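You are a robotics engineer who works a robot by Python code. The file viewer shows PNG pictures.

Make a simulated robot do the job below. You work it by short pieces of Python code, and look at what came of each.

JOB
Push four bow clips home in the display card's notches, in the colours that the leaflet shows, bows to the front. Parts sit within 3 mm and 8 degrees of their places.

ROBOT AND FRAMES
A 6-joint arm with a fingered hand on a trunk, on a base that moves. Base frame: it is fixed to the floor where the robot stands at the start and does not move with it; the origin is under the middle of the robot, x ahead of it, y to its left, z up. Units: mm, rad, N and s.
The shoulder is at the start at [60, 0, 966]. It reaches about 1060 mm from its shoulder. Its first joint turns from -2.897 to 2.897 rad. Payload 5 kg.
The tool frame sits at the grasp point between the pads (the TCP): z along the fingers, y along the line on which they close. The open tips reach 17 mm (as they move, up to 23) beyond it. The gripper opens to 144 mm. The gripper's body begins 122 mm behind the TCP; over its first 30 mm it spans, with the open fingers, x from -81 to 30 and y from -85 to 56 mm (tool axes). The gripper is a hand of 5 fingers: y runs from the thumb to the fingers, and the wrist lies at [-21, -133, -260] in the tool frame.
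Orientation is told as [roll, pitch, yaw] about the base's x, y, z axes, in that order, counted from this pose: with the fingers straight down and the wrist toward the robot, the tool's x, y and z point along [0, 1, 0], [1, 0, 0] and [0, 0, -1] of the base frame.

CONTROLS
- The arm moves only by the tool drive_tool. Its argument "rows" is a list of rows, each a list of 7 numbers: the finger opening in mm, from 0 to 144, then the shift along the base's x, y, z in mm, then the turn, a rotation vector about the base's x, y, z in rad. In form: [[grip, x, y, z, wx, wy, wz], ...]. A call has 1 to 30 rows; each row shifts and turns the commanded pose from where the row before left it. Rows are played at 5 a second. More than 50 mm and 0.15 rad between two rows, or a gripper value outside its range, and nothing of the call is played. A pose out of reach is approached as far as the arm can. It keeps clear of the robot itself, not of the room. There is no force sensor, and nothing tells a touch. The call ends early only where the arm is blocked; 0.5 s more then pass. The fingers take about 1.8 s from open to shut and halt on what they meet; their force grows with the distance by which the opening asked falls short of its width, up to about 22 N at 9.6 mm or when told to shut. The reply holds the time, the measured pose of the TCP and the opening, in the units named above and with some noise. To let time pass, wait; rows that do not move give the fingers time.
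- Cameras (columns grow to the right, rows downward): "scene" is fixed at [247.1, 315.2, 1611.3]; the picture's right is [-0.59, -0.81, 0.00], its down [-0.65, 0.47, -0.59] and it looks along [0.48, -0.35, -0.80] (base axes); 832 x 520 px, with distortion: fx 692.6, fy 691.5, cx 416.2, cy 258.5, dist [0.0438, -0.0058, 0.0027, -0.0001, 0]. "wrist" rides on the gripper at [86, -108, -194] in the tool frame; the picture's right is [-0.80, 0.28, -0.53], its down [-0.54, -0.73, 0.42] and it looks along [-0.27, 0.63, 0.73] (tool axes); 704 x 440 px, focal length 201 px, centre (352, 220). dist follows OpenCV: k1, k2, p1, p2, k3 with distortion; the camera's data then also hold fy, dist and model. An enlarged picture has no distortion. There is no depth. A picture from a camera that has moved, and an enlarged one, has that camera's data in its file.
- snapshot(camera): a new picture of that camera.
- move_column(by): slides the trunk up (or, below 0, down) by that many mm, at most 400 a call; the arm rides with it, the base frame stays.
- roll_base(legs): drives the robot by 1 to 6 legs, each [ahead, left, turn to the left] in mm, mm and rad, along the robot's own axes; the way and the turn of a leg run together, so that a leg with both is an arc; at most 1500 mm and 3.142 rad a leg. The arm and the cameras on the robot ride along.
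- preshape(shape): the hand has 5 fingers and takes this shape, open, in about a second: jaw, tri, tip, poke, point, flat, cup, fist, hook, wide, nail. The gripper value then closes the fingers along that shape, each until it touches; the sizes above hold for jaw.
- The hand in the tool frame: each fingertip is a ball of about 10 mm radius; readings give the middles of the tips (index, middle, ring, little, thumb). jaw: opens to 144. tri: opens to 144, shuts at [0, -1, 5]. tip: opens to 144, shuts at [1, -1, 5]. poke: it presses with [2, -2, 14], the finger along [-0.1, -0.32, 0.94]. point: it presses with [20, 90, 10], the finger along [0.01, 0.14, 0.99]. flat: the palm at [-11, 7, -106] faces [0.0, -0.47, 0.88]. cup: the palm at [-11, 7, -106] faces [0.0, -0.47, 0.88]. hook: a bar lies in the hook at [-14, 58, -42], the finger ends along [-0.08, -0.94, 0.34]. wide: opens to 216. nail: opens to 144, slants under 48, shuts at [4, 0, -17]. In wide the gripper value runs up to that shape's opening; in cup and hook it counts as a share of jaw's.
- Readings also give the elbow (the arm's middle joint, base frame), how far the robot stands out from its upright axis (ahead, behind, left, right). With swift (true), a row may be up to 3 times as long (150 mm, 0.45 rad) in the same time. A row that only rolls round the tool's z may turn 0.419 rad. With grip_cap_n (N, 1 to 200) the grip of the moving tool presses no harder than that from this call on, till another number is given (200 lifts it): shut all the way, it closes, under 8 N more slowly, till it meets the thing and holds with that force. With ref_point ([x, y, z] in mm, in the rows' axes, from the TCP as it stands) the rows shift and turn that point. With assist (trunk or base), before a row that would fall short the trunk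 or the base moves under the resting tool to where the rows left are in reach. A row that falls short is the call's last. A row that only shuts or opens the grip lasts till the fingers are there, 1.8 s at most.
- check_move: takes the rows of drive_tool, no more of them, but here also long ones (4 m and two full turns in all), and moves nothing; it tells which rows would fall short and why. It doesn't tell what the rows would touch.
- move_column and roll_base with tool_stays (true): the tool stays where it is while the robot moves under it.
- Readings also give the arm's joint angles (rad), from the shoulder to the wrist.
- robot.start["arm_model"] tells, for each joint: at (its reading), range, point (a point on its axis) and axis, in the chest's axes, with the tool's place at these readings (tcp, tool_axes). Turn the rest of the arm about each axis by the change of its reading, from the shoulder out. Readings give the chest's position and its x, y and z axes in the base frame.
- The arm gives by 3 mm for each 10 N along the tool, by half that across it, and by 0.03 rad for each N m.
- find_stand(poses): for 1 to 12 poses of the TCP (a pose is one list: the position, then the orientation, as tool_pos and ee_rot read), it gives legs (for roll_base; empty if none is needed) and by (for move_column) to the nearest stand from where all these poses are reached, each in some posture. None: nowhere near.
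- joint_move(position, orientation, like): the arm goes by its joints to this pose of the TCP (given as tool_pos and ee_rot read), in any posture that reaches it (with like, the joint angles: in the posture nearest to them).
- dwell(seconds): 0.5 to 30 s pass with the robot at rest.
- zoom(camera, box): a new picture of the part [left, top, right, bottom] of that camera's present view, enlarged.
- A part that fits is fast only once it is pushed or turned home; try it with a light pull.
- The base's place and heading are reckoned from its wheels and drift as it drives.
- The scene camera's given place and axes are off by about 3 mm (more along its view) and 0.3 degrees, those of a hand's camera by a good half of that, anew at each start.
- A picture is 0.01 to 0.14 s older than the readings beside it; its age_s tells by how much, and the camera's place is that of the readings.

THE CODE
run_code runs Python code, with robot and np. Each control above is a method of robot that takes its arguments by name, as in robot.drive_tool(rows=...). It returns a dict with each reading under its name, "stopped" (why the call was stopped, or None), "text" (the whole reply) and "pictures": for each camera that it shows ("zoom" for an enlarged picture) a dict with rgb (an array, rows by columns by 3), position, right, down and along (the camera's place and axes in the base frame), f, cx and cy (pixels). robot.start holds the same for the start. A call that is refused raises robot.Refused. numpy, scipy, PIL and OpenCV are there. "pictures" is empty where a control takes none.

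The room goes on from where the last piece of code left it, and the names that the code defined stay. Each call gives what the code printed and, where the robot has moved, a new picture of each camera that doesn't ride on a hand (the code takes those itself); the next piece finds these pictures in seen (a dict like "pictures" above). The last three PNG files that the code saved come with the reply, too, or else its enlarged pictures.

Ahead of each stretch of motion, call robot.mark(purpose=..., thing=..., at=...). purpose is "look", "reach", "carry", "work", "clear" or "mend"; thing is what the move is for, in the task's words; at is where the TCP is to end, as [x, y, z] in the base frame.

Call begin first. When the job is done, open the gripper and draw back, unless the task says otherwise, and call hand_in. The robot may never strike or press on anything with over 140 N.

Request:
begin()

```text
The code runs in /workdir/runs/start0.
t: 0.0
tool_pos: [535.8, -55.0, 1029.5]
ee_rot: [-0.001, -0.001, 0.001]
finger_gap: 143.8
shape: jaw
fingertips: [[8.6, 81.1, 5.0], [-16.1, 82.4, 6.4], [-39.4, 83.7, 0.5], [-60.6, 80.3, -25.4], [0.1, -82.8, 3.5]]
joint angles: [0.22, -0.283, 0.0, 2.012, -0.054, 0.916, -0.552]
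elbow: [2.0, 16.5, 1317.1]
trunk travel left (down, up): [-375.0, 215.0]
robot x, y, heading: [-2.2, 0.3, -0.004]
stands out: [643.0, 319.0, 319.0, 319.0]
chest position: [0.2, 0.6, 966.3]
chest axes: [[1.0, 0.0, -0.0004], [0.0, 1.0, -0.0003], [0.0004, 0.0003, 1.0]]
at 0 s; pictures: scene
```

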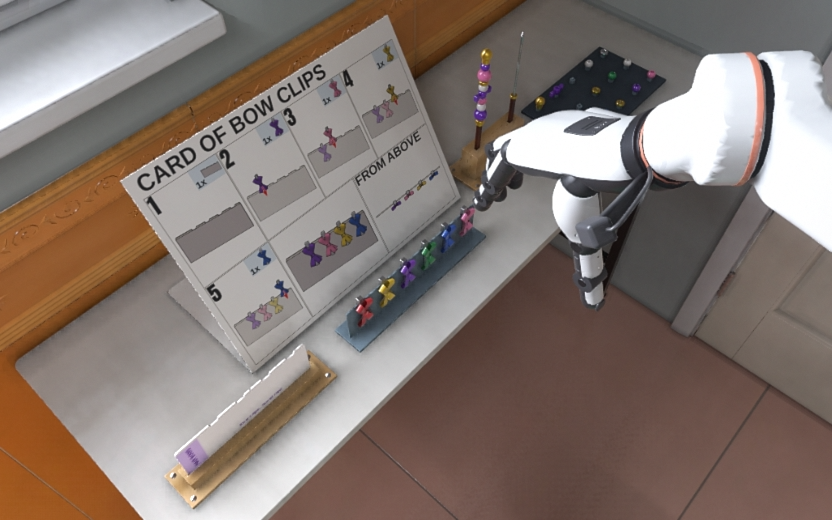

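```python
import numpy as np, cv2
from PIL import Image
print(robot.start.keys())
for k,v in robot.start.items():
    if k!='pictures': print(k, v)
for k,v in robot.start['pictures'].items():
    print(k,{a:b for a,b in v.items() if a!='rgb'})
def save(p,name):
    Image.fromarray(p['rgb']).save(name)
z1=robot.zoom(camera='scene',box=[110,10,470,380])['pictures']['zoom']; save(z1,'z1.png')
z2=robot.zoom(camera='scene',box=[325,190,505,360])['pictures']['zoom']; save(z2,'z2.png')
z3=robot.zoom(camera='scene',box=[155,335,350,515])['pictures']['zoom']; save(z3,'z3.png')
print(z1['rgb'].shape,{a:b for a,b in z1.items() if a!='rgb'})
```

```text
dict_keys(['stopped', 'text', 't', 'tool_pos', 'ee_rot', 'finger_gap', 'shape', 'fingertips', 'joint angles', 'elbow', 'trunk travel left (down, up)', 'robot x, y, heading', 'stands out', 'chest position', 'chest axes', 'pictures', 'arm_model'])
stopped None
text t: 0.0
tool_pos: [535.8, -55.0, 1029.5]
ee_rot: [-0.001, -0.001, 0.001]
finger_gap: 143.8
shape: jaw
fingertips: [[8.6, 81.1, 5.0], [-16.1, 82.4, 6.4], [-39.4, 83.7, 0.5], [-60.6, 80.3, -25.4], [0.1, -82.8, 3.5]]
joint angles: [0.22, -0.283, 0.0, 2.012, -0.054, 0.916, -0.552]
elbow: [2.0, 16.5, 1317.1]
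trunk travel left (down, up): [-375.0, 215.0]
robot x, y, heading: [-2.2, 0.3, -0.004]
stands out: [643.0, 319.0, 319.0, 319.0]
chest position: [0.2, 0.6, 966.3]
chest axes: [[1.0, 0.0, -0.0004], [0.0, 1.0, -0.0003], [0.0004, 0.0003, 1.0]]
t 0.0
tool_pos [535.8, -55.0, 1029.5]
ee_rot [-0.001, -0.001, 0.001]
finger_gap 143.8
shape jaw
fingertips [[8.6, 81.1, 5.0], [-16.1, 82.4, 6.4], [-39.4, 83.7, 0.5], [-60.6, 80.3, -25.4], [0.1, -82.8, 3.5]]
joint angles [0.22, -0.283, 0.0, 2.012, -0.054, 0.916, -0.552]
elbow [2.0, 16.5, 1317.1]
trunk travel left (down, up) [-375.0, 215.0]
robot x, y, heading [-2.2, 0.3, -0.004]
stands out [643.0, 319.0, 319.0, 319.0]
chest position [0.2, 0.6, 966.3]
chest axes [[1.0, 0.0, -0.0004], [0.0, 1.0, -0.0003], [0.0004, 0.0003, 1.0]]
arm_model {'at': [0.22044, -0.28205, 0.0, 2.01289, -0.05463, 0.9156, -0.55152], 'range': [[-2.86234, 2.86234], [-1.46608, 2.05949], [0.0, 0.0], [0.03491, 2.56563], [-2.86234, 2.86234], [-2.86234, 2.86234], [-3.00197, 3.00197]], 'point': [[59.7, -0.2, -171.4], [59.6, -0.3, 0.3], [30.8, 6.2, 102.2], [0.1, 12.9, 350.9], [132.7, -16.8, 368.7], [401.4, -77.0, 324.3], [443.6, -77.0, 268.4]], 'axis': [[0.0004, 0.0003, -1.0], [0.2186, 0.9758, 0.0004], [0.0, 0.0, 0.0], [0.2186, 0.9758, 0.0004], [0.9634, -0.2158, -0.1591], [0.6636, 0.7374, -0.126], [0.6021, 0.0, -0.7984]], 'slides': [False, False, False, False, False, False, False], 'tcp': [534.9, -55.6, 64.1], 'tool_axes': [[0.0002, 1.0, 0.0002], [1.0, -0.0002, 0.0004], [0.0004, 0.0002, -1.0]]}
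scene {'position': array([ 247.1,  315.2, 1611.3]), 'right': array([-0.5867, -0.8098,  0.    ]), 'down': array([-0.6516,  0.4722, -0.5937]), 'along': array([ 0.4807, -0.3483, -0.8047]), 'f': 692.6, 'cx': 416.2, 'cy': 258.5, 'fy': 691.5, 'dist': array([ 0.0438, -0.0058,  0.0027, -0.0001,  0.    ]), 'model': 'radial', 'age_s': 0.058}
wrist {'position': array([ 428.6,   30.2, 1223.5]), 'right': array([ 0.2832, -0.796 ,  0.535 ]), 'down': array([-0.725 , -0.5429, -0.4239]), 'along': array([ 0.6278, -0.2678, -0.7309]), 'f': 201.1, 'cx': 352.0, 'cy': 220.0, 'age_s': 0.041}
(518, 832, 3) {'position': array([ 247.1,  315.2, 1611.3]), 'right': array([-0.5867, -0.8098,  0.    ]), 'down': array([-0.6516,  0.4722, -0.5937]), 'along': array([ 0.4807, -0.3483, -0.8047]), 'f': 971.8, 'cx': 590.3, 'cy': 348.1, 'age_s': 0.058}
at 0 s; pictures: z1.png, z2.png, z3.png
```

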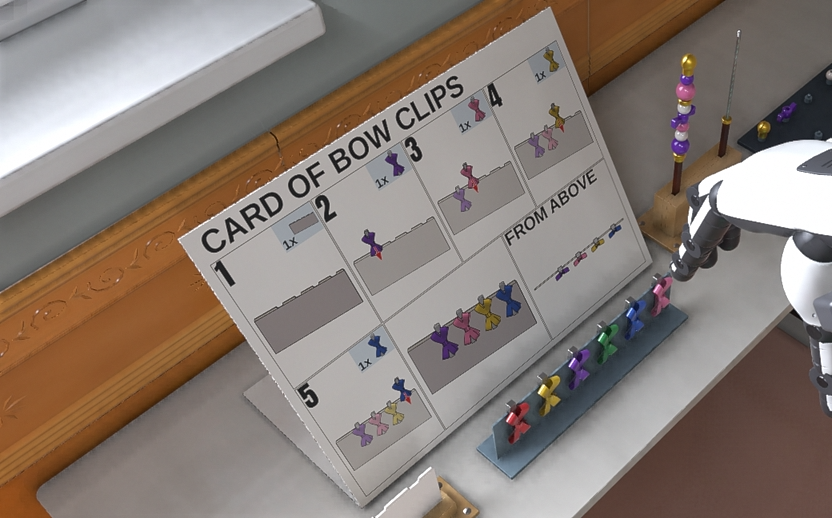

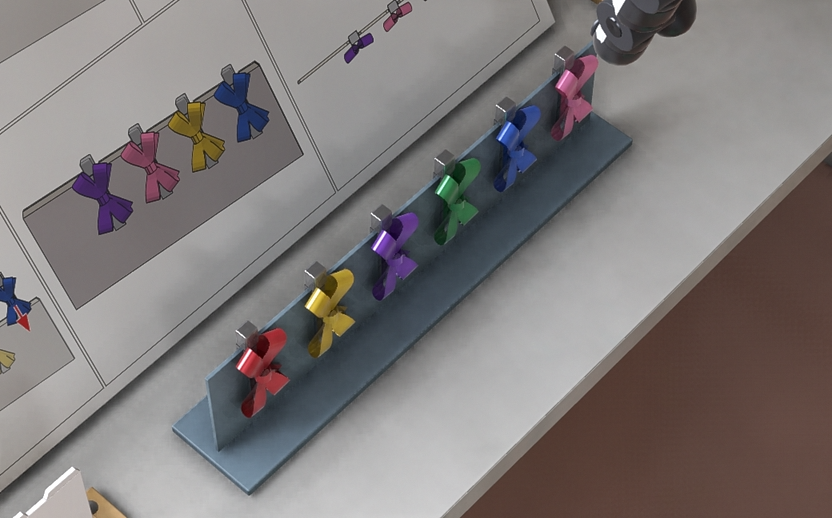

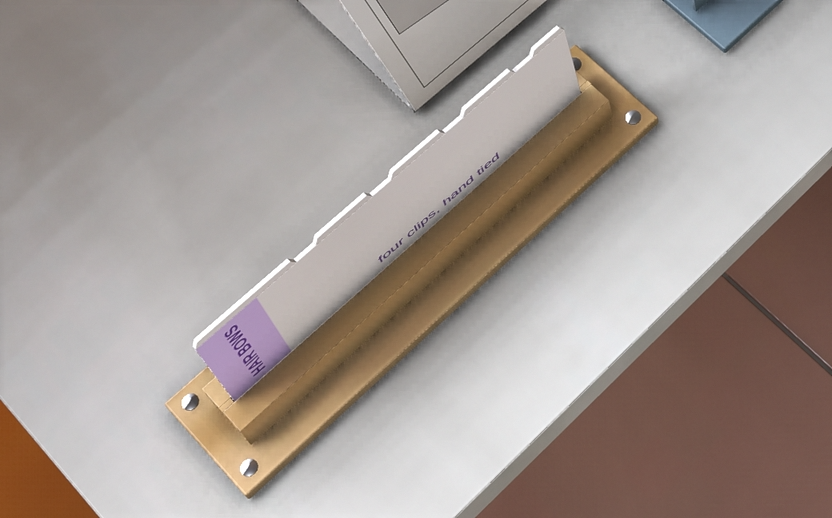

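```python
z1=robot.zoom(camera='scene',box=[270,190,410,300])['pictures']['zoom']; save(z1,'z1.png')
z2=robot.zoom(camera='scene',box=[335,265,435,340])['pictures']['zoom']; save(z2,'z2.png')
w0=robot.snapshot(camera='wrist')['pictures']['wrist']
Image.fromarray(w0['rgb']).resize((1408,880),Image.LANCZOS).save('w0.png')
print({a:b for a,b in w0.items() if a!='rgb'})
print({a:b for a,b in z2.items() if a!='rgb'})
```

```text
{'position': array([ 428.6,   30.2, 1223.5]), 'right': array([ 0.2832, -0.796 ,  0.535 ]), 'down': array([-0.725 , -0.5429, -0.4239]), 'along': array([ 0.6278, -0.2678, -0.7309]), 'f': 201.1, 'cx': 352.0, 'cy': 220.0, 'age_s': 0.041}
{'position': array([ 247.1,  315.2, 1611.3]), 'right': array([-0.5867, -0.8098,  0.    ]), 'down': array([-0.6516,  0.4722, -0.5937]), 'along': array([ 0.4807, -0.3483, -0.8047]), 'f': 4786.6, 'cx': 631.5, 'cy': -44.8, 'age_s': 0.058}
at 0 s; pictures: z1.png, z2.png, w0.png
```

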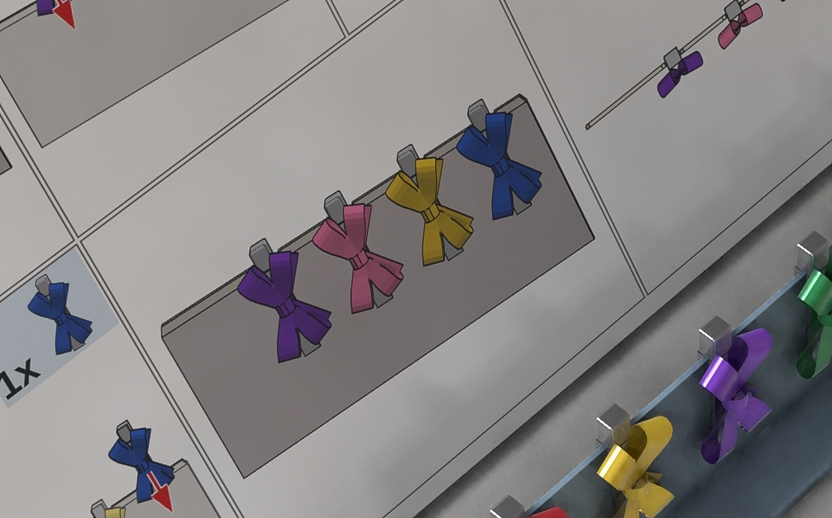

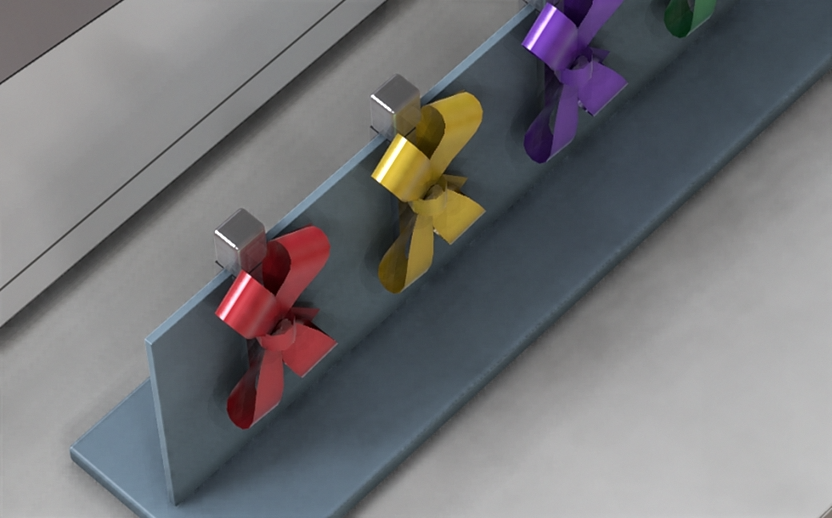

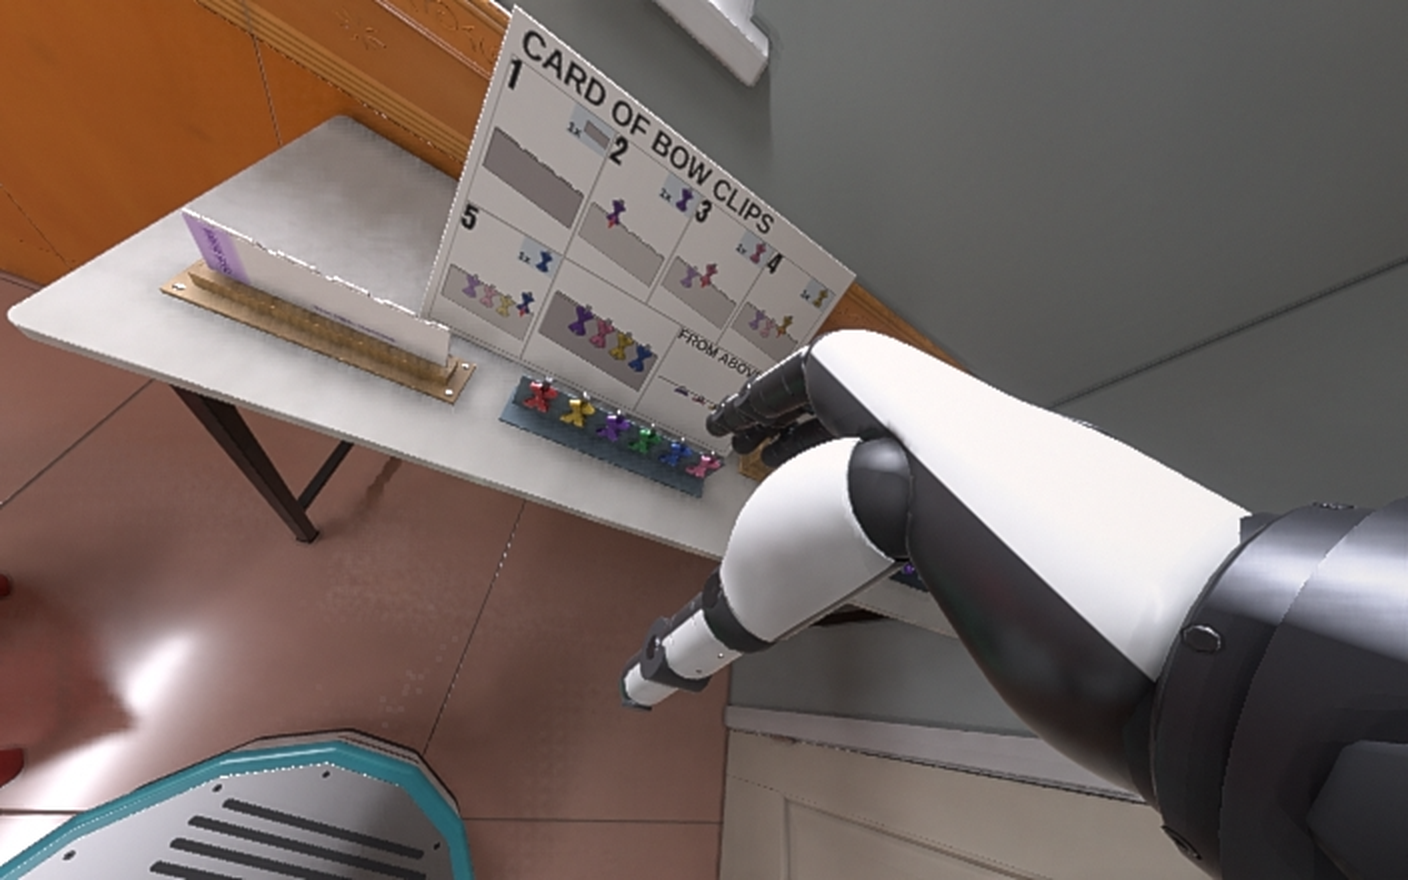

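```python
def zoom(cam,box,name=None):
    p=robot.zoom(camera=cam,box=box)['pictures']['zoom']
    if name: save(p,name)
    return p
def info(p): print({a:(np.round(b,4).tolist() if hasattr(b,'shape') else b) for a,b in p.items() if a!='rgb'}, p['rgb'].shape)
wa=zoom('wrist',[245,180,365,255],'z1.png'); info(wa)
wb=zoom('wrist',[75,95,245,205],'z2.png'); info(wb)
wc=zoom('wrist',[245,180,305,220],'z3.png'); info(wc)
```

```text
{'position': [428.6, 30.2, 1223.5], 'right': [0.2832, -0.796, 0.535], 'down': [-0.725, -0.5429, -0.4239], 'along': [0.6278, -0.2678, -0.7309], 'f': 1180.0, 'cx': 627.7, 'cy': 234.7, 'age_s': 0.041} (440, 704, 3)
{'position': [428.6, 30.2, 1223.5], 'right': [0.2832, -0.796, 0.535], 'down': [-0.725, -0.5429, -0.4239], 'along': [0.6278, -0.2678, -0.7309], 'f': 804.6, 'cx': 1120.0, 'cy': 500.0, 'age_s': 0.041} (440, 704, 3)
{'position': [428.6, 30.2, 1223.5], 'right': [0.2832, -0.796, 0.535], 'down': [-0.725, -0.5429, -0.4239], 'along': [0.6278, -0.2678, -0.7309], 'f': 2212.5, 'cx': 1199.0, 'cy': 440.0, 'age_s': 0.041} (440, 704, 3)
at 0 s; pictures: z1.png, z2.png, z3.png
```

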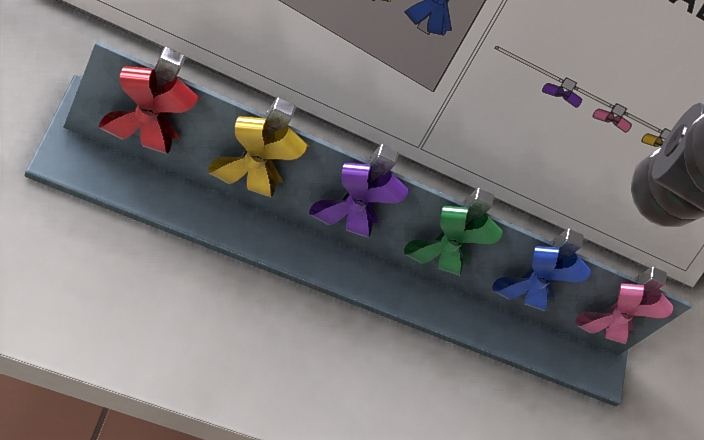

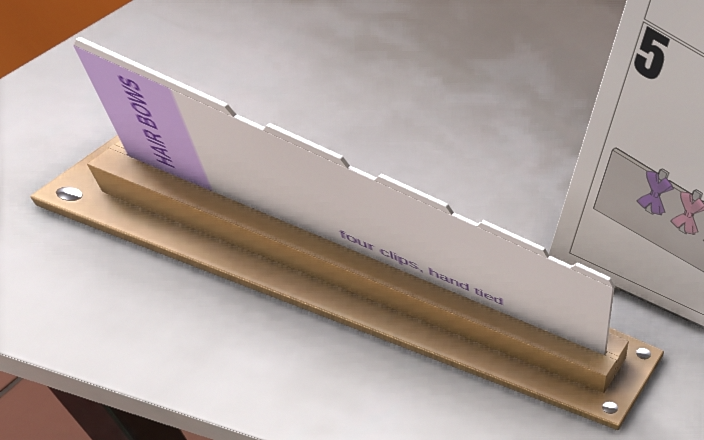

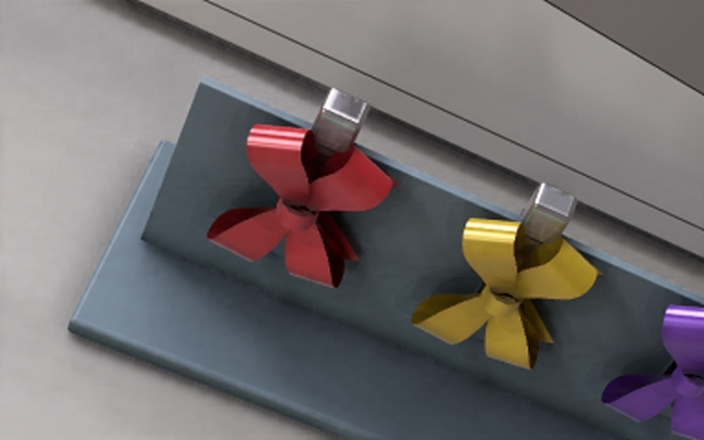

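```python
def ray(p,uv):
    u,v=uv
    if 'dist' in p:
        K=np.array([[p['f'],0,p['cx']],[0,p['fy'],p['cy']],[0,0,1]])
        xy=cv2.undistortPoints(np.array([[[u,v]]],float),K,np.array(p['dist']))[0,0]
    else:
        xy=np.array([(u-p['cx'])/p['f'],(v-p['cy'])/p['f']])
    d=p['along']+xy[0]*p['right']+xy[1]*p['down']
    return np.array(p['position'],float),d/np.linalg.norm(d)
def tri(obs):
    A=np.zeros((3,3));b=np.zeros(3);rs=[]
    for p,uv in obs:
        o,d=ray(p,uv);M=np.eye(3)-np.outer(d,d);A+=M;b+=M@o;rs.append((o,M))
    X=np.linalg.solve(A,b)
    return X,[float(np.linalg.norm(M@(X-o))) for o,M in rs]
def proj(p,X):
    X=np.atleast_2d(X)-p['position']
    x=X@p['right']/(X@p['along']);y=X@p['down']/(X@p['along'])
    if 'dist' in p:
        k1,k2,p1,p2,k3=p['dist'];r2=x*x+y*y;k=1+k1*r2+k2*r2*r2+k3*r2**3
        x,y=x*k+2*p1*x*y+p2*(r2+2*x*x),y*k+p1*(r2+2*y*y)+2*p2*x*y
        return np.c_[x*p['f']+p['cx'],y*p['fy']+p['cy']]
    return np.c_[x*p['f']+p['cx'],y*p['f']+p['cy']]
def onplane(p,uv,P0,n):
    o,d=ray(p,uv);n=np.array(n,float);return o+d*((np.array(P0)-o)@n)/(d@n)
sa=zoom('scene',[325,190,505,360]); sb=zoom('scene',[155,335,350,515]); sc=zoom('scene',[335,265,435,340])
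np.set_printoptions(precision=1,suppress=True)
for n,a,b in [('rack base FL',(sa,(249,490)),(wa,(25,175))),('rack base FR',(sa,(632,143)),(wa,(620,401))),('rack base BL',(sa,(173,428)),(wa,(76,76))),
  ('plate TL',(sa,(207,379)),(wa,(96,44))),('plate BL',(sa,(219,449)),(wa,(65,127))),
  ('red top',(sa,(246,328)),(wa,(173,56))),('yel top',(sa,(315,269)),(wa,(283,106))),('pur top',(sa,(380,212)),(wa,(386,152))),('gr',(sa,(444,158)),(wa,(481,196))),('blue',(sa,(505,104)),(wa,(571,237))),('pink',(sa,(564,53)),(wa,(654,275))),
  ('card TL',(sb,(195,345)),(wb,(77,41))),('card TR',(sb,(561,28)),(wb,(612,282))),('stand FL',(sb,(249,495)),(wb,(31,199))),('stand FR',(sb,(658,118)),(wb,(618,426))),
  ('screw FL',(sb,(249,467)),(wb,(69,193))),('screw FR',(sb,(633,117)),(wb,(610,407))),('screw BR',(sb,(575,65)),(wb,(643,353)))]:
    print(n,*tri([a,b]))
```

```text
rack base FL [666.3 106.4 773. ] [0.5082660800169239, 0.5082660800169067]
rack base FR [ 715.9 -155.7  783.1] [3.09110300304614, 3.0911030030459465]
rack base BL [714.9 116.7 773.7] [1.937316325165771, 1.9373163251659213]
plate TL [691.5 106.8 836.5] [1.3323539322889486, 1.332353932288953]
plate BL [691.2 106.4 776.1] [1.2013947807324048, 1.2013947807323473]
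red top [696.6  82.5 848.7] [1.5269315608227305, 1.526931560822611]
yel top [704.   41.3 849.9] [1.53509028186022, 1.53509028186005]
pur top [712.6   0.1 850.1] [1.5761610886030262, 1.5761610886031823]
gr [719.4 -40.7 851.6] [1.5487632787508674, 1.54876327875112]
blue [727.4 -81.9 852.4] [1.2569104872793189, 1.2569104872794041]
pink [ 733.8 -121.8  854.9] [0.9685061997080711, 0.9685061997078875]
card TL [637.5 364.6 854.7] [1.2310311827738196, 1.2310311827738387]
card TR [676.4 178.  854.1] [1.7821226586558858, 1.7821226586559589]
stand FL [605.2 378.5 777.2] [0.8405390519155258, 0.8405390519153678]
stand FR [653.4 151.9 775.2] [1.3451840919128686, 1.3451840919127043]
screw FL [615.2 373.5 778.6] [0.910366807884979, 0.9103668078850946]
screw FR [660.  161.2 776.6] [1.3835196524695097, 1.3835196524693778]
screw BR [698.1 169.2 778.6] [1.7230746979155602, 1.723074697915381]
at 0 s; pictures: 011_zoom.png, 012_zoom.png, 013_zoom.png
```

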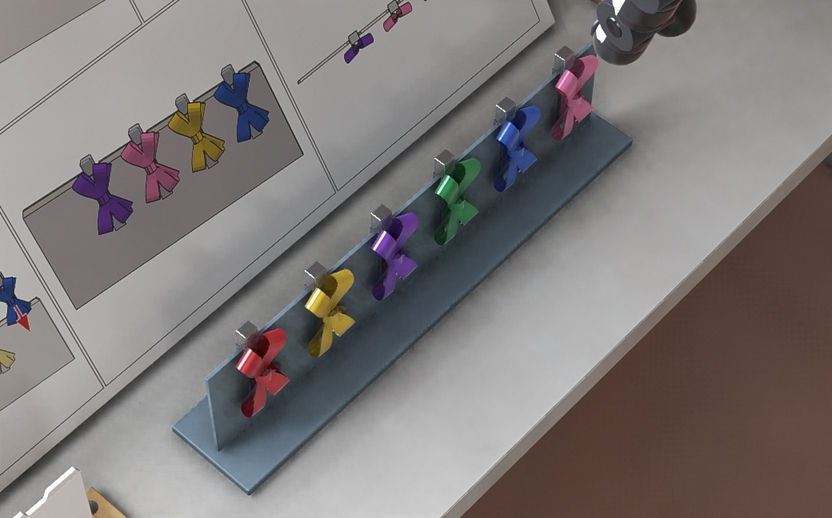

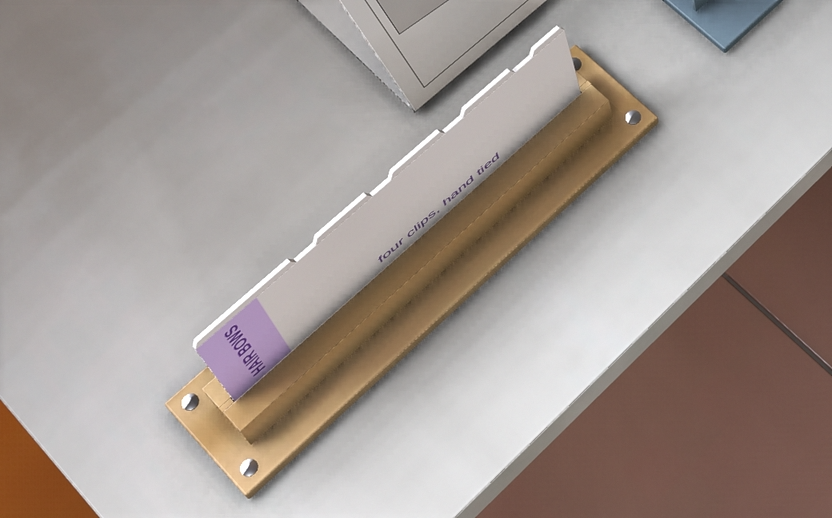

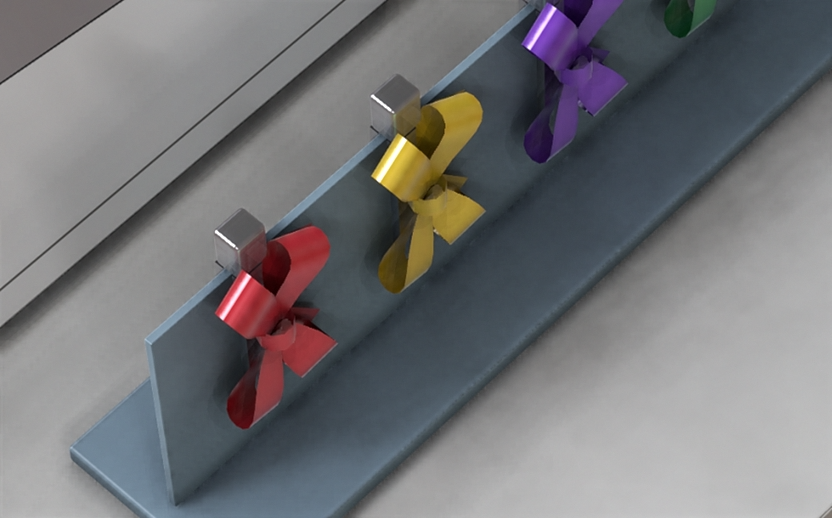

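```python
a=zoom('scene',[345,285,395,335],'z1.png')
b=zoom('scene',[370,160,450,220],'z2.png')
c=zoom('scene',[235,160,315,225],'z3.png')
info(a)
```

```text
{'position': [247.1, 315.2, 1611.3], 'right': [-0.5867, -0.8098, 0.0], 'down': [-0.6516, 0.4722, -0.5937], 'along': [0.4807, -0.3483, -0.8047], 'f': 7180.0, 'cx': 894.5, 'cy': -274.4, 'age_s': 0.058} (518, 832, 3)
at 0 s; pictures: z1.png, z2.png, z3.png
```

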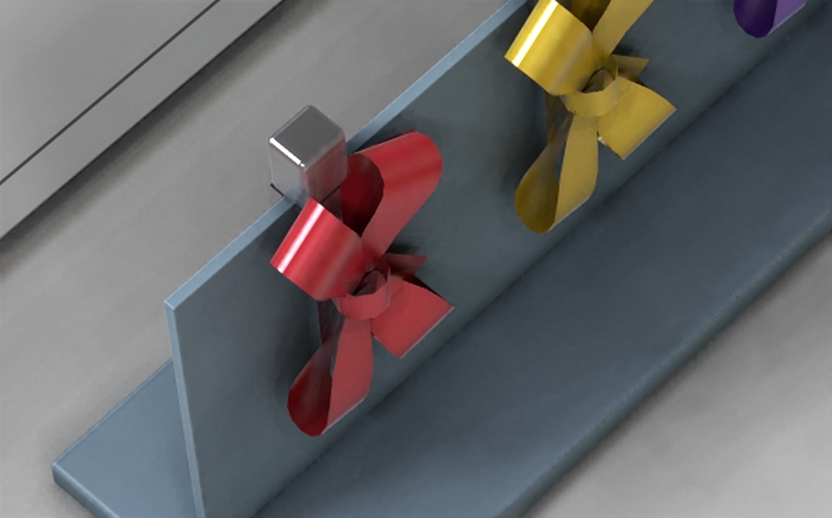

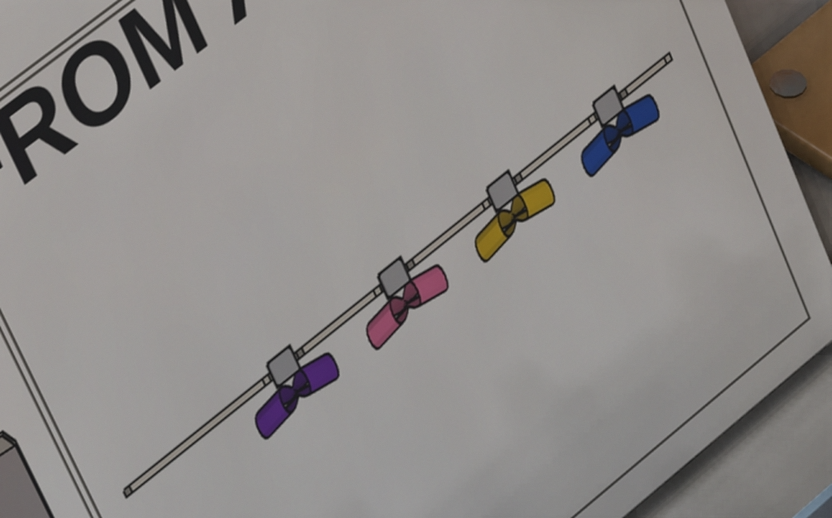

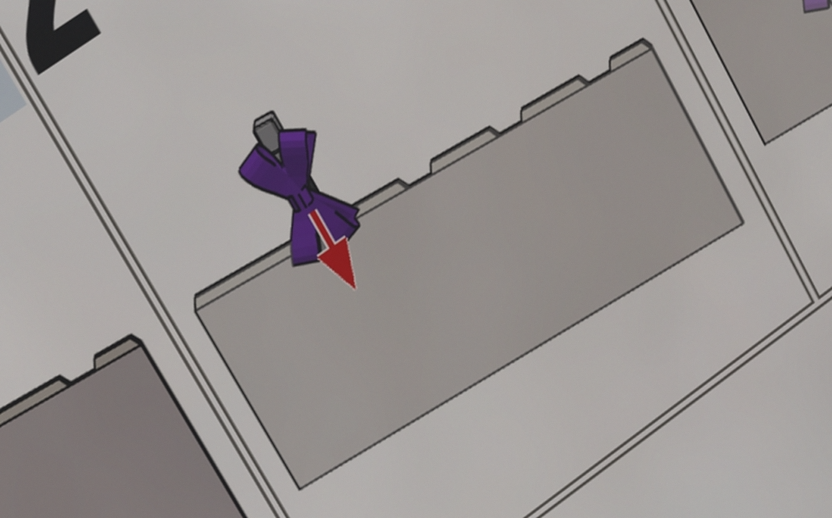

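```python
from PIL import ImageDraw, ImageFont
S0=robot.start['pictures']['scene']; W0=w0
def zoom_at(cam,base,X,mag=6):
    u,v=proj(base,X)[0]; H,W=base['rgb'].shape[:2]
    w=W/mag;h=H/mag
    l=int(round(np.clip(u-w/2,0,W-w)));t=int(round(np.clip(v-h/2,0,H-h)))
    return zoom(cam,[l,t,l+int(round(w)),t+int(round(h))])
def crop(p,c,r=60,s=5,step=10,marks=None,lines=None,gain=1.0):
    if np.isscalar(r): r=(r,r)
    u0=int(round(c[0]))-r[0];v0=int(round(c[1]))-r[1]
    M=np.array([[1/s,0,u0],[0,1/s,v0]],float)
    im=cv2.warpAffine(p['rgb'],M,(2*r[0]*s,2*r[1]*s),flags=cv2.INTER_CUBIC|cv2.WARP_INVERSE_MAP)
    if gain!=1: im=(255*(im/255.)**(1/gain)).astype(np.uint8)
    im=Image.fromarray(im);d=ImageDraw.Draw(im)
    if step:
      for u in range((u0//step+1)*step,u0+2*r[0],step):
        x=(u-u0)*s;d.line([x,0,x,6],fill=(255,255,0));d.text((x-8,7),str(u),fill=(255,255,0))
        for v in range((v0//step+1)*step,v0+2*r[1],step):
            y=(v-v0)*s;d.point([(x,y),(x+1,y),(x-1,y),(x,y+1),(x,y-1)],fill=(0,255,255))
      for v in range((v0//step+1)*step,v0+2*r[1],step):
        y=(v-v0)*s;d.line([0,y,6,y],fill=(255,255,0));d.text((8,y-5),str(v),fill=(255,255,0))
    if marks is not None:
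        for m in marks:
            x=(m[0]-u0)*s;y=(m[1]-v0)*s;d.ellipse([x-3,y-3,x+3,y+3],outline=(0,255,0))
    if lines is not None:
        for L in lines:
            d.line([((m[0]-u0)*s,(m[1]-v0)*s) for m in L],fill=(0,255,0))
    return im
def tile(ims,n,name):
    w=max(i.width for i in ims);h=max(i.height for i in ims);R=(len(ims)+n-1)//n
    o=Image.new('RGB',(w*n,h*R))
    for k,i in enumerate(ims):o.paste(i,((k%n)*w,(k//n)*h))
    o.save(name)
heads0=np.array([[696.6,82.5,848.7],[704,41.3,849.9],[712.6,.1,850.1],[719.4,-40.7,851.6],[727.4,-81.9,852.4],[733.8,-121.8,854.9]])
SH=[zoom_at('scene',S0,h-[0,0,15]) for h in heads0]
WH=[zoom_at('wrist',W0,h-[0,0,15]) for h in heads0]
tile([crop(p,proj(p,h-[0,0,4])[0],40,6,gain=1.3) for p,h in zip(SH,heads0)],3,'z1.png')
tile([crop(p,proj(p,h-[0,0,4])[0],30,8,gain=1.3) for p,h in zip(WH,heads0)],3,'z2.png')
```

```text
at 0 s; pictures: z1.png, z2.png
```

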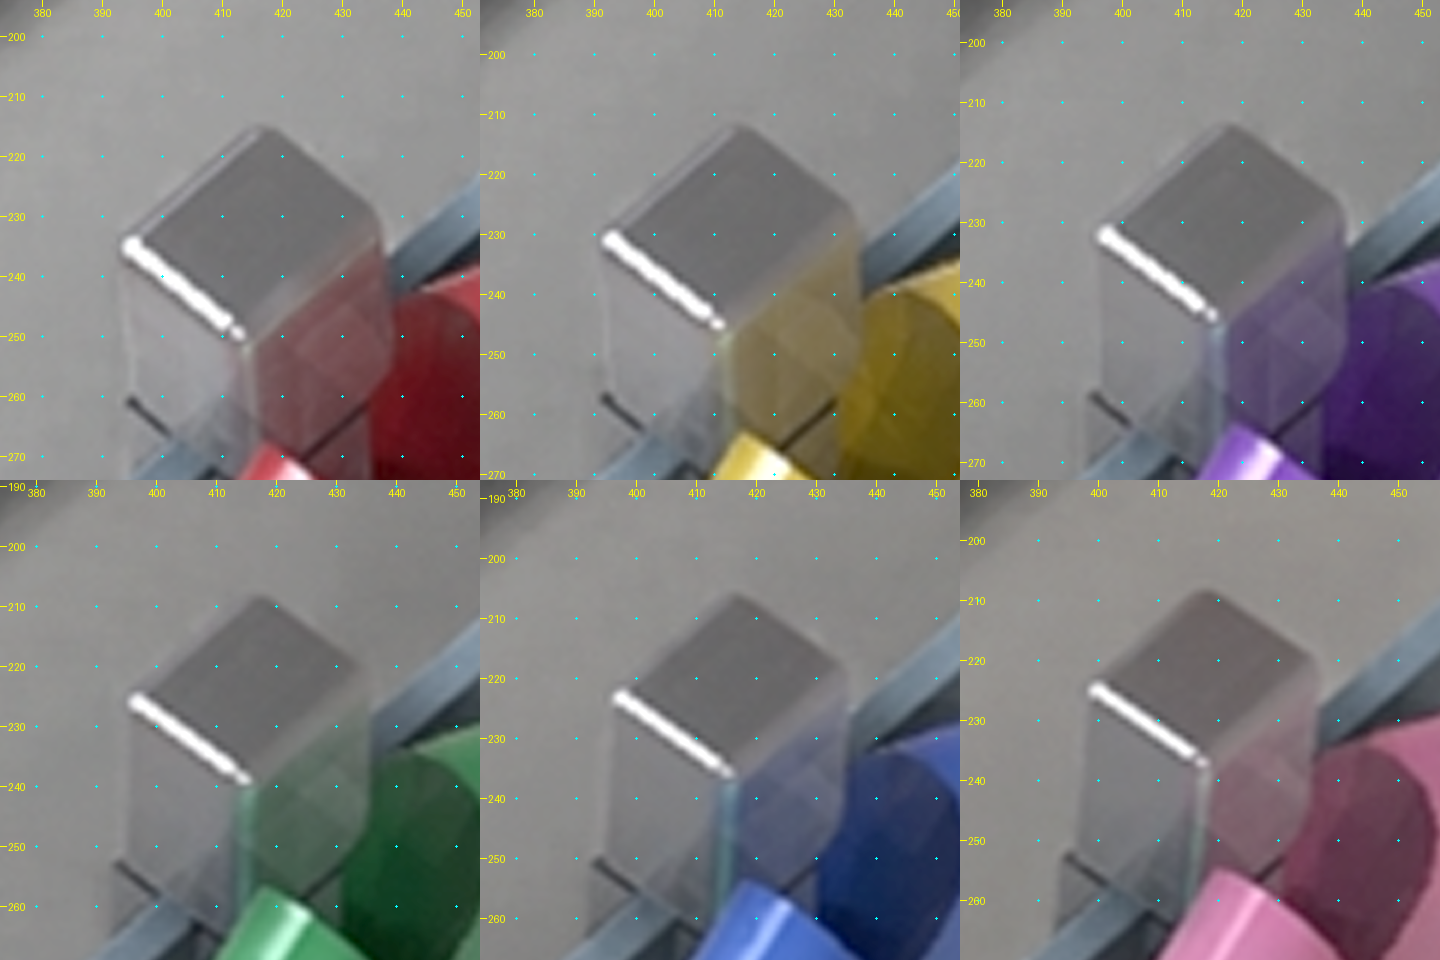

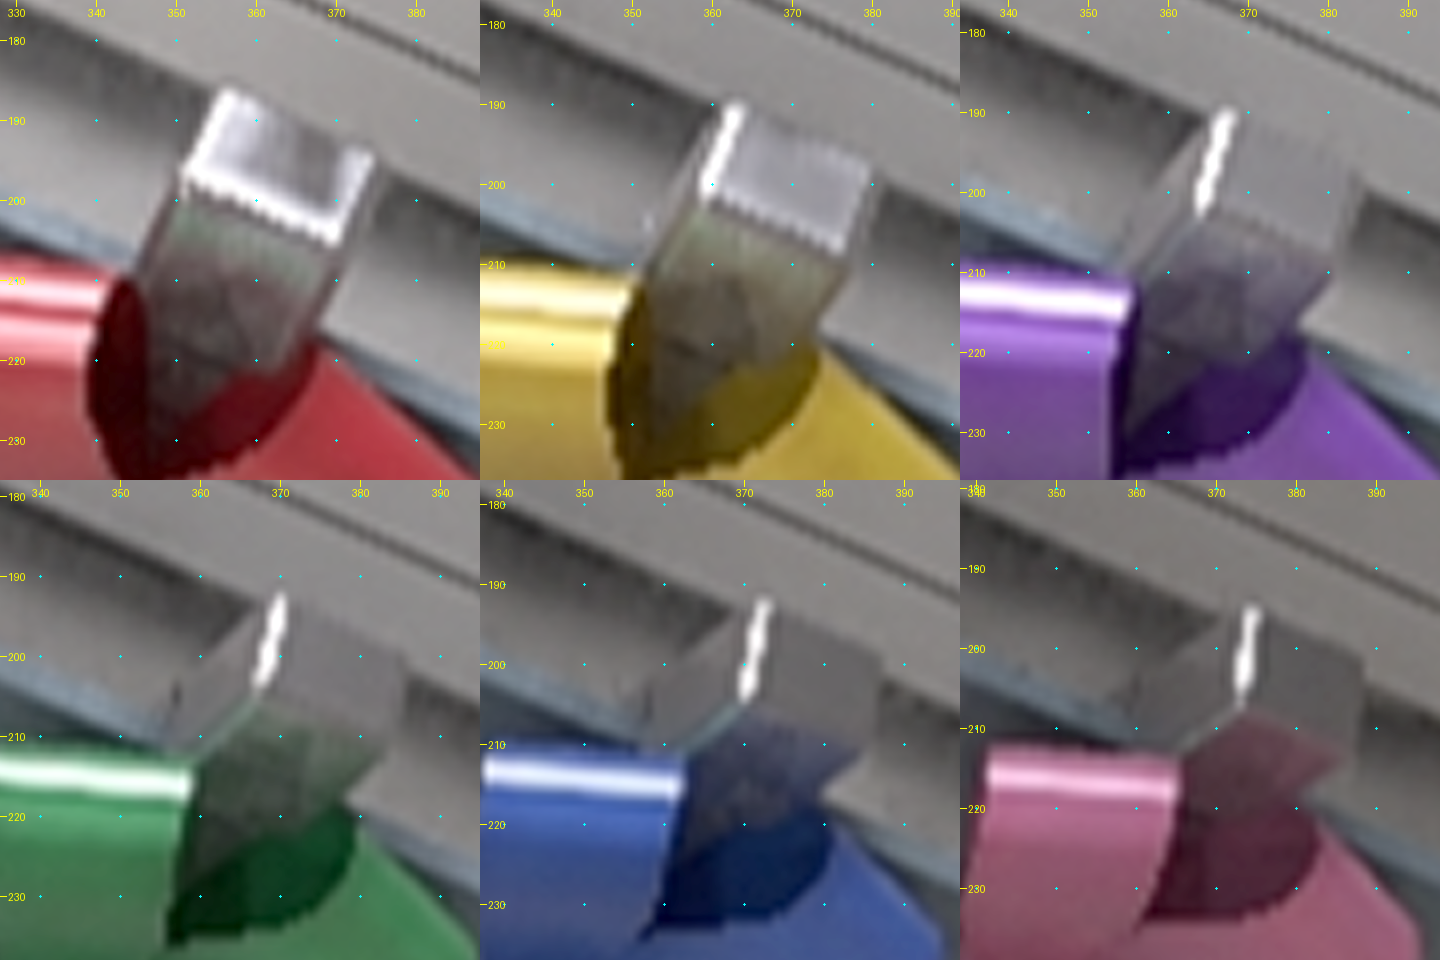

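```python
cTL=np.array([637.5,364.6,854.7]);cTR=np.array([676.4,178,854.1]);cd=(cTR-cTL)/np.linalg.norm(cTR-cTL)
ss=[0,58,95,132,170,190]
cps=[cTL+cd*s for s in ss]
SN=[zoom_at('scene',S0,h) for h in cps]
WN=[zoom_at('wrist',W0,h) for h in cps]
tile([crop(p,proj(p,h)[0],48,5) for p,h in zip(SN,cps)],3,'z1.png')
tile([crop(p,proj(p,h)[0],48,5) for p,h in zip(WN,cps)],3,'z2.png')
```

```text
at 0 s; pictures: z1.png, z2.png
```

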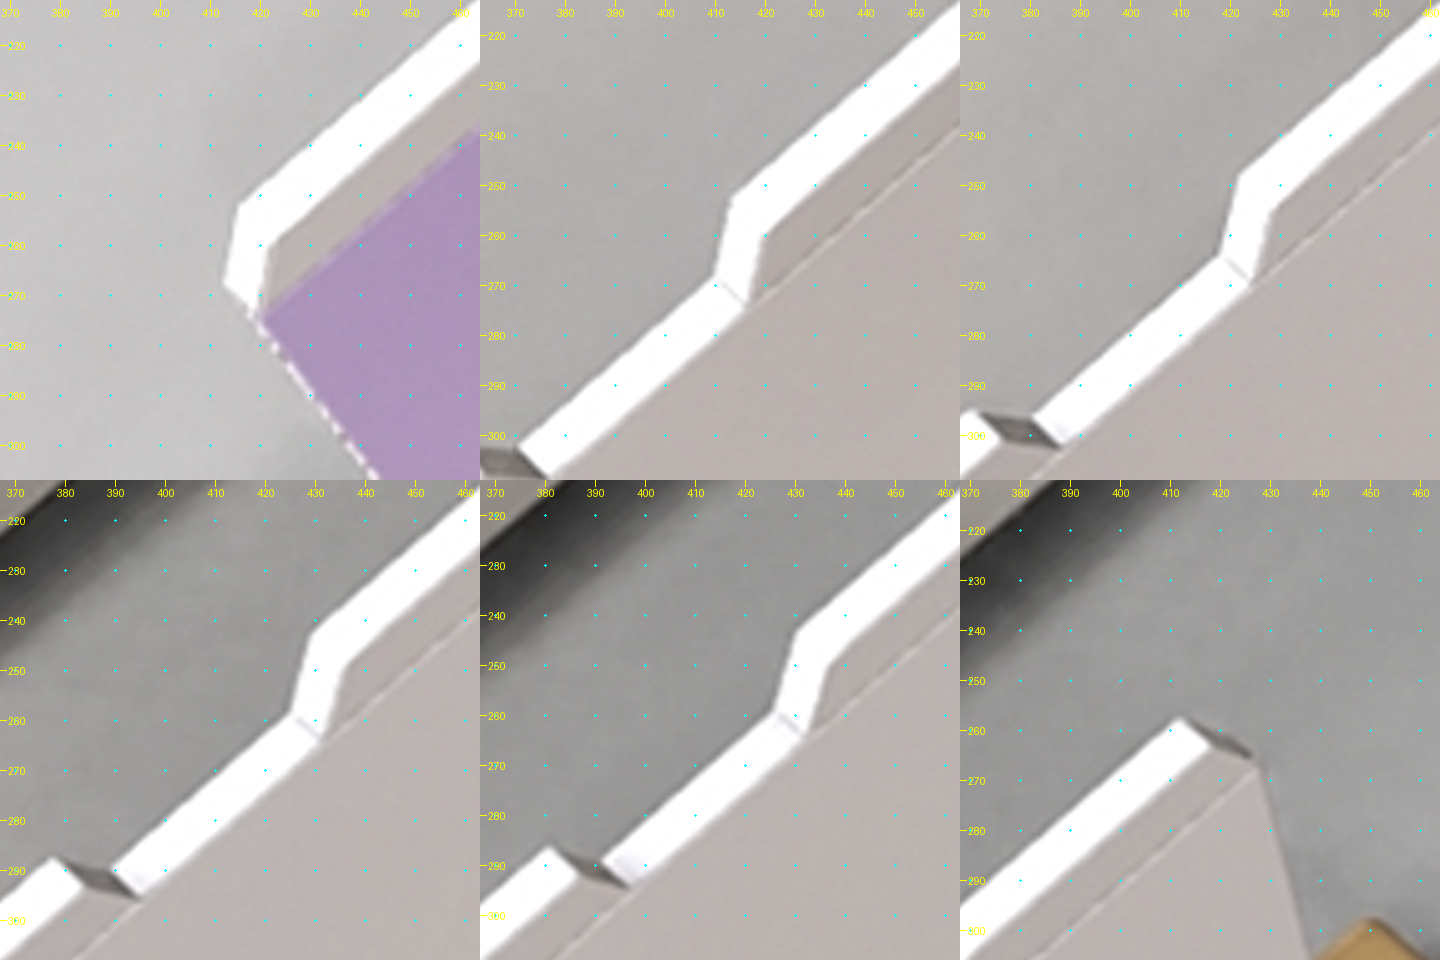

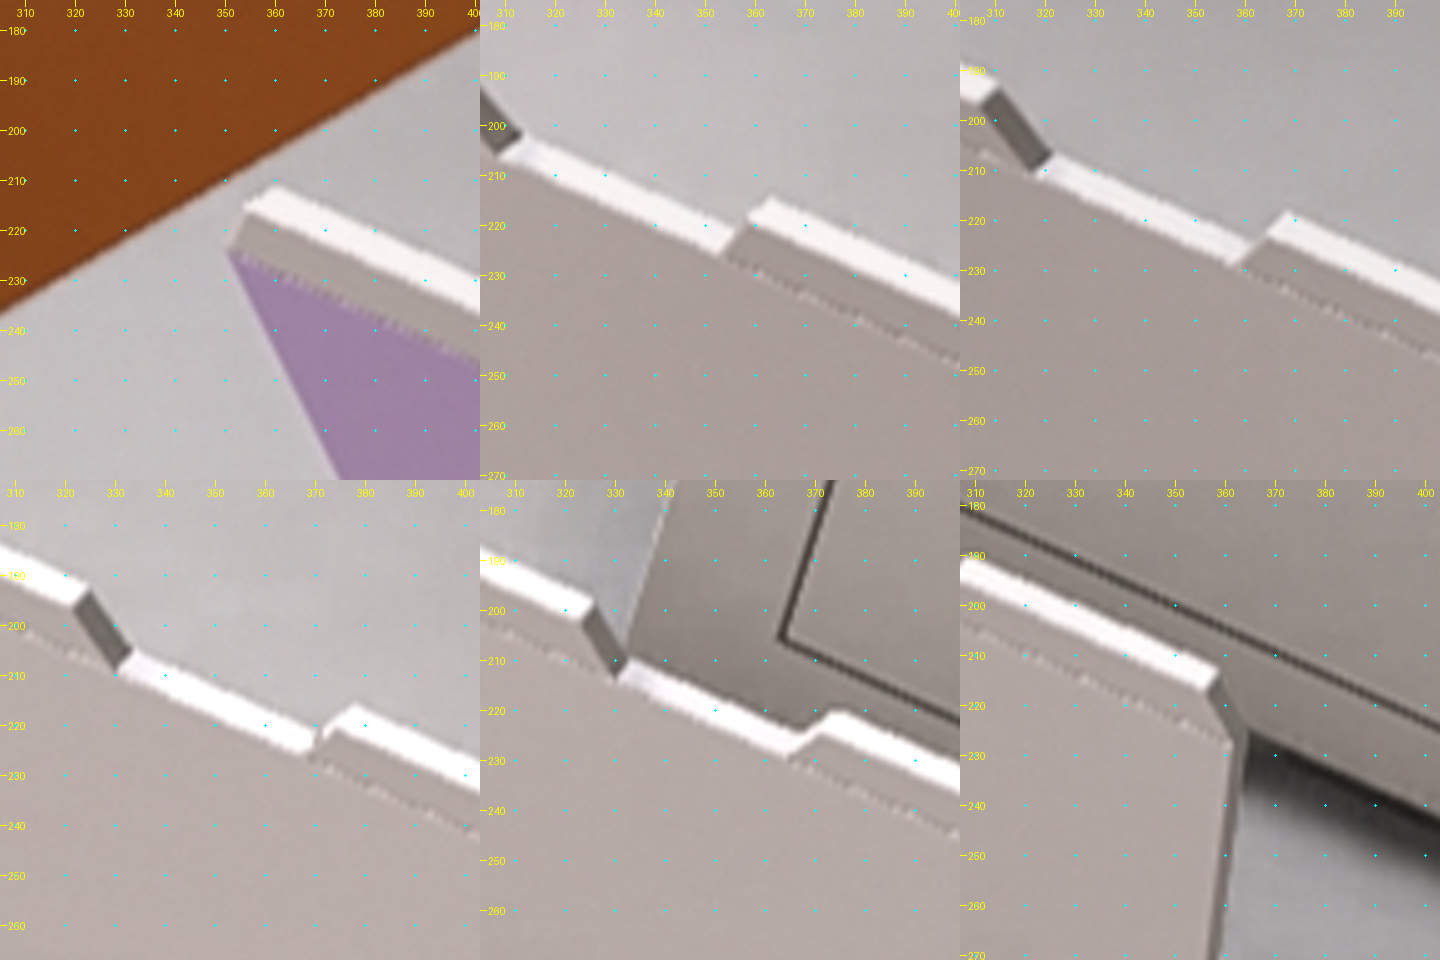

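```python
from scipy.optimize import least_squares
from scipy.spatial.transform import Rotation as Rot
def adj(p,c):
    q=dict(p);R=Rot.from_rotvec(c[3:6]).as_matrix()
    q['position']=p['position']+c[:3]
    for k in('right','down','along'):q[k]=R@p[k]
    return q
def fr(o,yaw):
    # a along (to the right), n to the back, z up
    n=np.array([np.cos(yaw),np.sin(yaw),0]);a=np.array([np.sin(yaw),-np.cos(yaw),0])
    return lambda s,t,z:np.array(o)+a*s+n*t+np.array([0,0,z])
names=dict(cx=650,cy=300,cz=850,cyaw=.2,cp=37,wf=10,wt=15,dn=3,sl=-58,sr=132,ct=2,rx=696,ry=82,rz=850,ryaw=.2,rp=42,hw=6,hd=6)
keys=list(names)
def cpt(P,kind,i=0):
    F=fr([P['cx'],P['cy'],P['cz']],P['cyaw']);t=-P['ct']/2;s=i*P['cp'];e=(P['wt']-P['wf'])/2
    return {'lf':F(s-P['wf']/2,t,0),'rf':F(s+P['wf']/2,t,0),'lt':F(s-P['wt']/2,t,P['dn']),'rt':F(s+P['wt']/2,t,P['dn']),
            'rtb':F(s+P['wt']/2,-t,P['dn']),'ltb':F(s-P['wt']/2,-t,P['dn']),
            'Ls':F(P['sl'],t,0),'Lt':F(P['sl']+e,t,P['dn']),'Rs':F(P['sr'],t,0),'Rt':F(P['sr']-e,t,P['dn']),'c':F(s,0,0)}[kind]
def rpt(P,kind,i=0):
    F=fr([P['rx'],P['ry'],P['rz']],P['ryaw']);s=i*P['rp']
    return {'FL':F(s-P['hw']/2,-P['hd']/2,0),'BL':F(s-P['hw']/2,P['hd']/2,0),'FR':F(s+P['hw']/2,-P['hd']/2,0),'BR':F(s+P['hw']/2,P['hd']/2,0),'c':F(s,0,0)}[kind]
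OB=[]
def add(cam,p,f,kind,i,uv,sig=.7):OB.append((cam,p,f,kind,i,np.array(uv,float),sig))
for i,(a,b,c,d) in enumerate(zip([(412.5,249.5),(410.5,245),(415,245.3),(414.5,238.8),(415,235.8),(417,237)],[(395,235),(392.5,230.8),(397,232),(396.5,225.8),(397.3,223),(399.7,224.8)],
   [(352,197.5),(359.3,201),(364,202),(367.5,203.5),(370.2,204),(373.2,206.5)],[(356.7,187.3),(363,190.6),(367.5,190.3),(370,192.7),(372.5,192.5),(374.5,195.3)])):
    add('s',SH[i],rpt,'FL',i,a,1);add('s',SH[i],rpt,'BL',i,b,1);add('w',WH[i],rpt,'FL',i,c,1);add('w',WH[i],rpt,'BL',i,d,1)
add('w',WH[0],rpt,'FR',0,(369.5,204.7),1);add('w',WH[0],rpt,'BR',0,(374,194.7),1);add('w',WH[1],rpt,'FR',1,(376,208),1)
for i,uv in enumerate([(416.5,215.5),(414.5,212.3),(417.5,214.2),(417.3,208.8),(416.7,206.5),(417.7,208.8)]):add('s',SH[i],rpt,'BR',i,uv,1.5)
for k,kind,i,uv in [(0,'Lt',0,(422,260)),(0,'Ls',0,(419.5,274.5)),(1,'rf',0,(416,274.3)),(1,'rt',0,(419.2,260)),(1,'rtb',0,(413.3,252.5)),(2,'rf',1,(424.3,270)),(2,'rt',1,(428,255.3)),(2,'rtb',1,(422,248)),(2,'lf',1,(386.3,302.6)),(2,'lt',1,(374,300.7)),
   (3,'rf',2,(431.5,264.3)),(3,'rt',2,(435.8,249.5)),(3,'lf',2,(395.3,296)),(3,'lt',2,(383.5,293)),(3,'ltb',2,(377.5,287.5)),(4,'rf',3,(432.3,264.3)),(4,'rt',3,(436.7,249.8)),(4,'lf',3,(397.4,294.7)),(4,'lt',3,(386.3,291.7)),(4,'ltb',3,(381,286.3)),(5,'Rt',0,(418,263)),(5,'Rs',0,(427,266.5))]:
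    add('s',SN[k],cpt,kind,i,uv)
for k,kind,i,uv in [(0,'Lt',0,(353.7,215.5)),(0,'Ls',0,(350,224)),(1,'lf',0,(308.3,206)),(1,'rf',0,(353,226.3)),(1,'rt',0,(358.5,218)),(1,'rtb',0,(363,214.3)),(2,'lt',1,(307,196.7)),(2,'lf',1,(317.5,210.3)),(2,'rf',1,(358.3,229.3)),(2,'rt',1,(364.3,222)),(2,'rtb',1,(368,218)),
   (3,'lt',2,(321.3,196.5)),(3,'lf',2,(330.5,209)),(3,'rf',2,(367.5,226.3)),(3,'rt',2,(374,219.5)),(4,'lt',3,(323,201.5)),(4,'lf',3,(330.5,214)),(4,'rf',3,(364.5,229.3)),(4,'rt',3,(371,223.5)),(5,'Rt',0,(356,217)),(5,'Rs',0,(361.3,228))]:
    add('w',WN[k],cpt,kind,i,uv)
def res(x):
    P=dict(zip(keys,x[12:]));r=[]
    for cam,p,f,kind,i,uv,sig in OB:
        q=adj(p,x[:6] if cam=='s' else x[6:12]);r+=list((proj(q,f(P,kind,i))[0]-uv)/sig)
    r+=list(x[:3]/2.5)+list(x[3:6]/.004)+list(x[6:9]/1.4)+list(x[9:12]/.0025)
    return np.array(r)
x0=np.r_[np.zeros(12),[names[k] for k in keys]]
sol=least_squares(res,x0,x_scale='jac');X=sol.x;P=dict(zip(keys,X[12:]))
cov=np.linalg.inv(sol.jac.T@sol.jac);sd=np.sqrt(np.diag(cov))
np.set_printoptions(precision=4,suppress=True)
print(X[:12],sd[:12]);print(np.sqrt(np.mean(sol.fun**2)),np.abs(sol.fun).max())
for k,s in zip(keys,sd[12:]):print(k,round(P[k],3),round(s,3))
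```

```text
[ 0.5206 -1.6142  1.4136 -0.0014 -0.0009  0.0019 -0.1633  0.5062 -0.4433
 -0.001   0.     -0.0009] [2.1365 2.0842 2.2831 0.0023 0.0027 0.0022 1.3395 1.3314 1.3631 0.0014
 0.0024 0.0021]
0.48308631250573086 1.5475165873614856
cx 648.105 2.208
cy 311.266 1.905
cz 854.772 3.009
cyaw 0.205 0.002
cp 38.404 0.22
wf 9.622 0.09
wt 13.436 0.102
dn 4.043 0.093
sl -53.503 0.315
sr 138.318 0.794
ct 1.958 0.081
rx 695.386 2.442
ry 81.814 1.538
rz 851.994 3.124
ryaw 0.204 0.003
rp 42.412 0.26
hw 6.708 0.146
hd 5.501 0.122
at 0 s; pictures: none, as the robot has not moved
```

```python
def res2(x):
    P=dict(zip(keys,x[12:]));return np.r_[res(x),(P['rp']-42)/.05,(P['cp']-38)/.05]
sol=least_squares(res2,X,x_scale='jac');X=sol.x;P=dict(zip(keys,X[12:]))
print(X[:12]);print({k:round(v,3) for k,v in P.items()})
CS=X[:6].copy();CW=X[6:12].copy()
tile([crop(SH[0],(430,300),(100,110),4),crop(WH[0],(350,245),(67,73),6)],2,'z1.png')
# leaflet corners
np.set_printoptions(precision=1,suppress=True)
for n,a,b in [('TL',(122,181),(516/2,7/2)),('TR',(388,16),(856/2,275/2)),('BL',(252,372),(420/2,319/2))]:
    print(n,*tri([(adj(S0,CS),a),(adj(W0,CW),b)]))
print('BR',onplane(adj(S0,CS),(461,199),[0,0,772],[0,0,1]))
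```

```text
[ 2.1351 -3.4655 -1.3446 -0.0017 -0.0006  0.0018 -0.6696  1.0868  0.4216
 -0.0009 -0.0003 -0.0007]
{'cx': np.float64(645.51), 'cy': np.float64(309.163), 'cz': np.float64(859.346), 'cyaw': np.float64(0.205), 'cp': np.float64(38.022), 'wf': np.float64(9.526), 'wt': np.float64(13.3), 'dn': np.float64(4.003), 'sl': np.float64(-52.985), 'sr': np.float64(136.955), 'ct': np.float64(1.939), 'rx': np.float64(692.306), 'ry': np.float64(81.976), 'rz': np.float64(856.659), 'ryaw': np.float64(0.204), 'rp': np.float64(41.998), 'hw': np.float64(6.649), 'hd': np.float64(5.446)}
TL [ 863.6  266.  1044.6] [0.2031577005712563, 0.20315770057135754]
TR [ 941.6 -141.5 1047.7] [0.0979794575100209, 0.09797945750987759]
BL [721.1 237.5 780.4] [0.7976662709966055, 0.7976662709967782]
BR [ 806.1 -180.1  772. ]
at 0 s; pictures: z1.png
```

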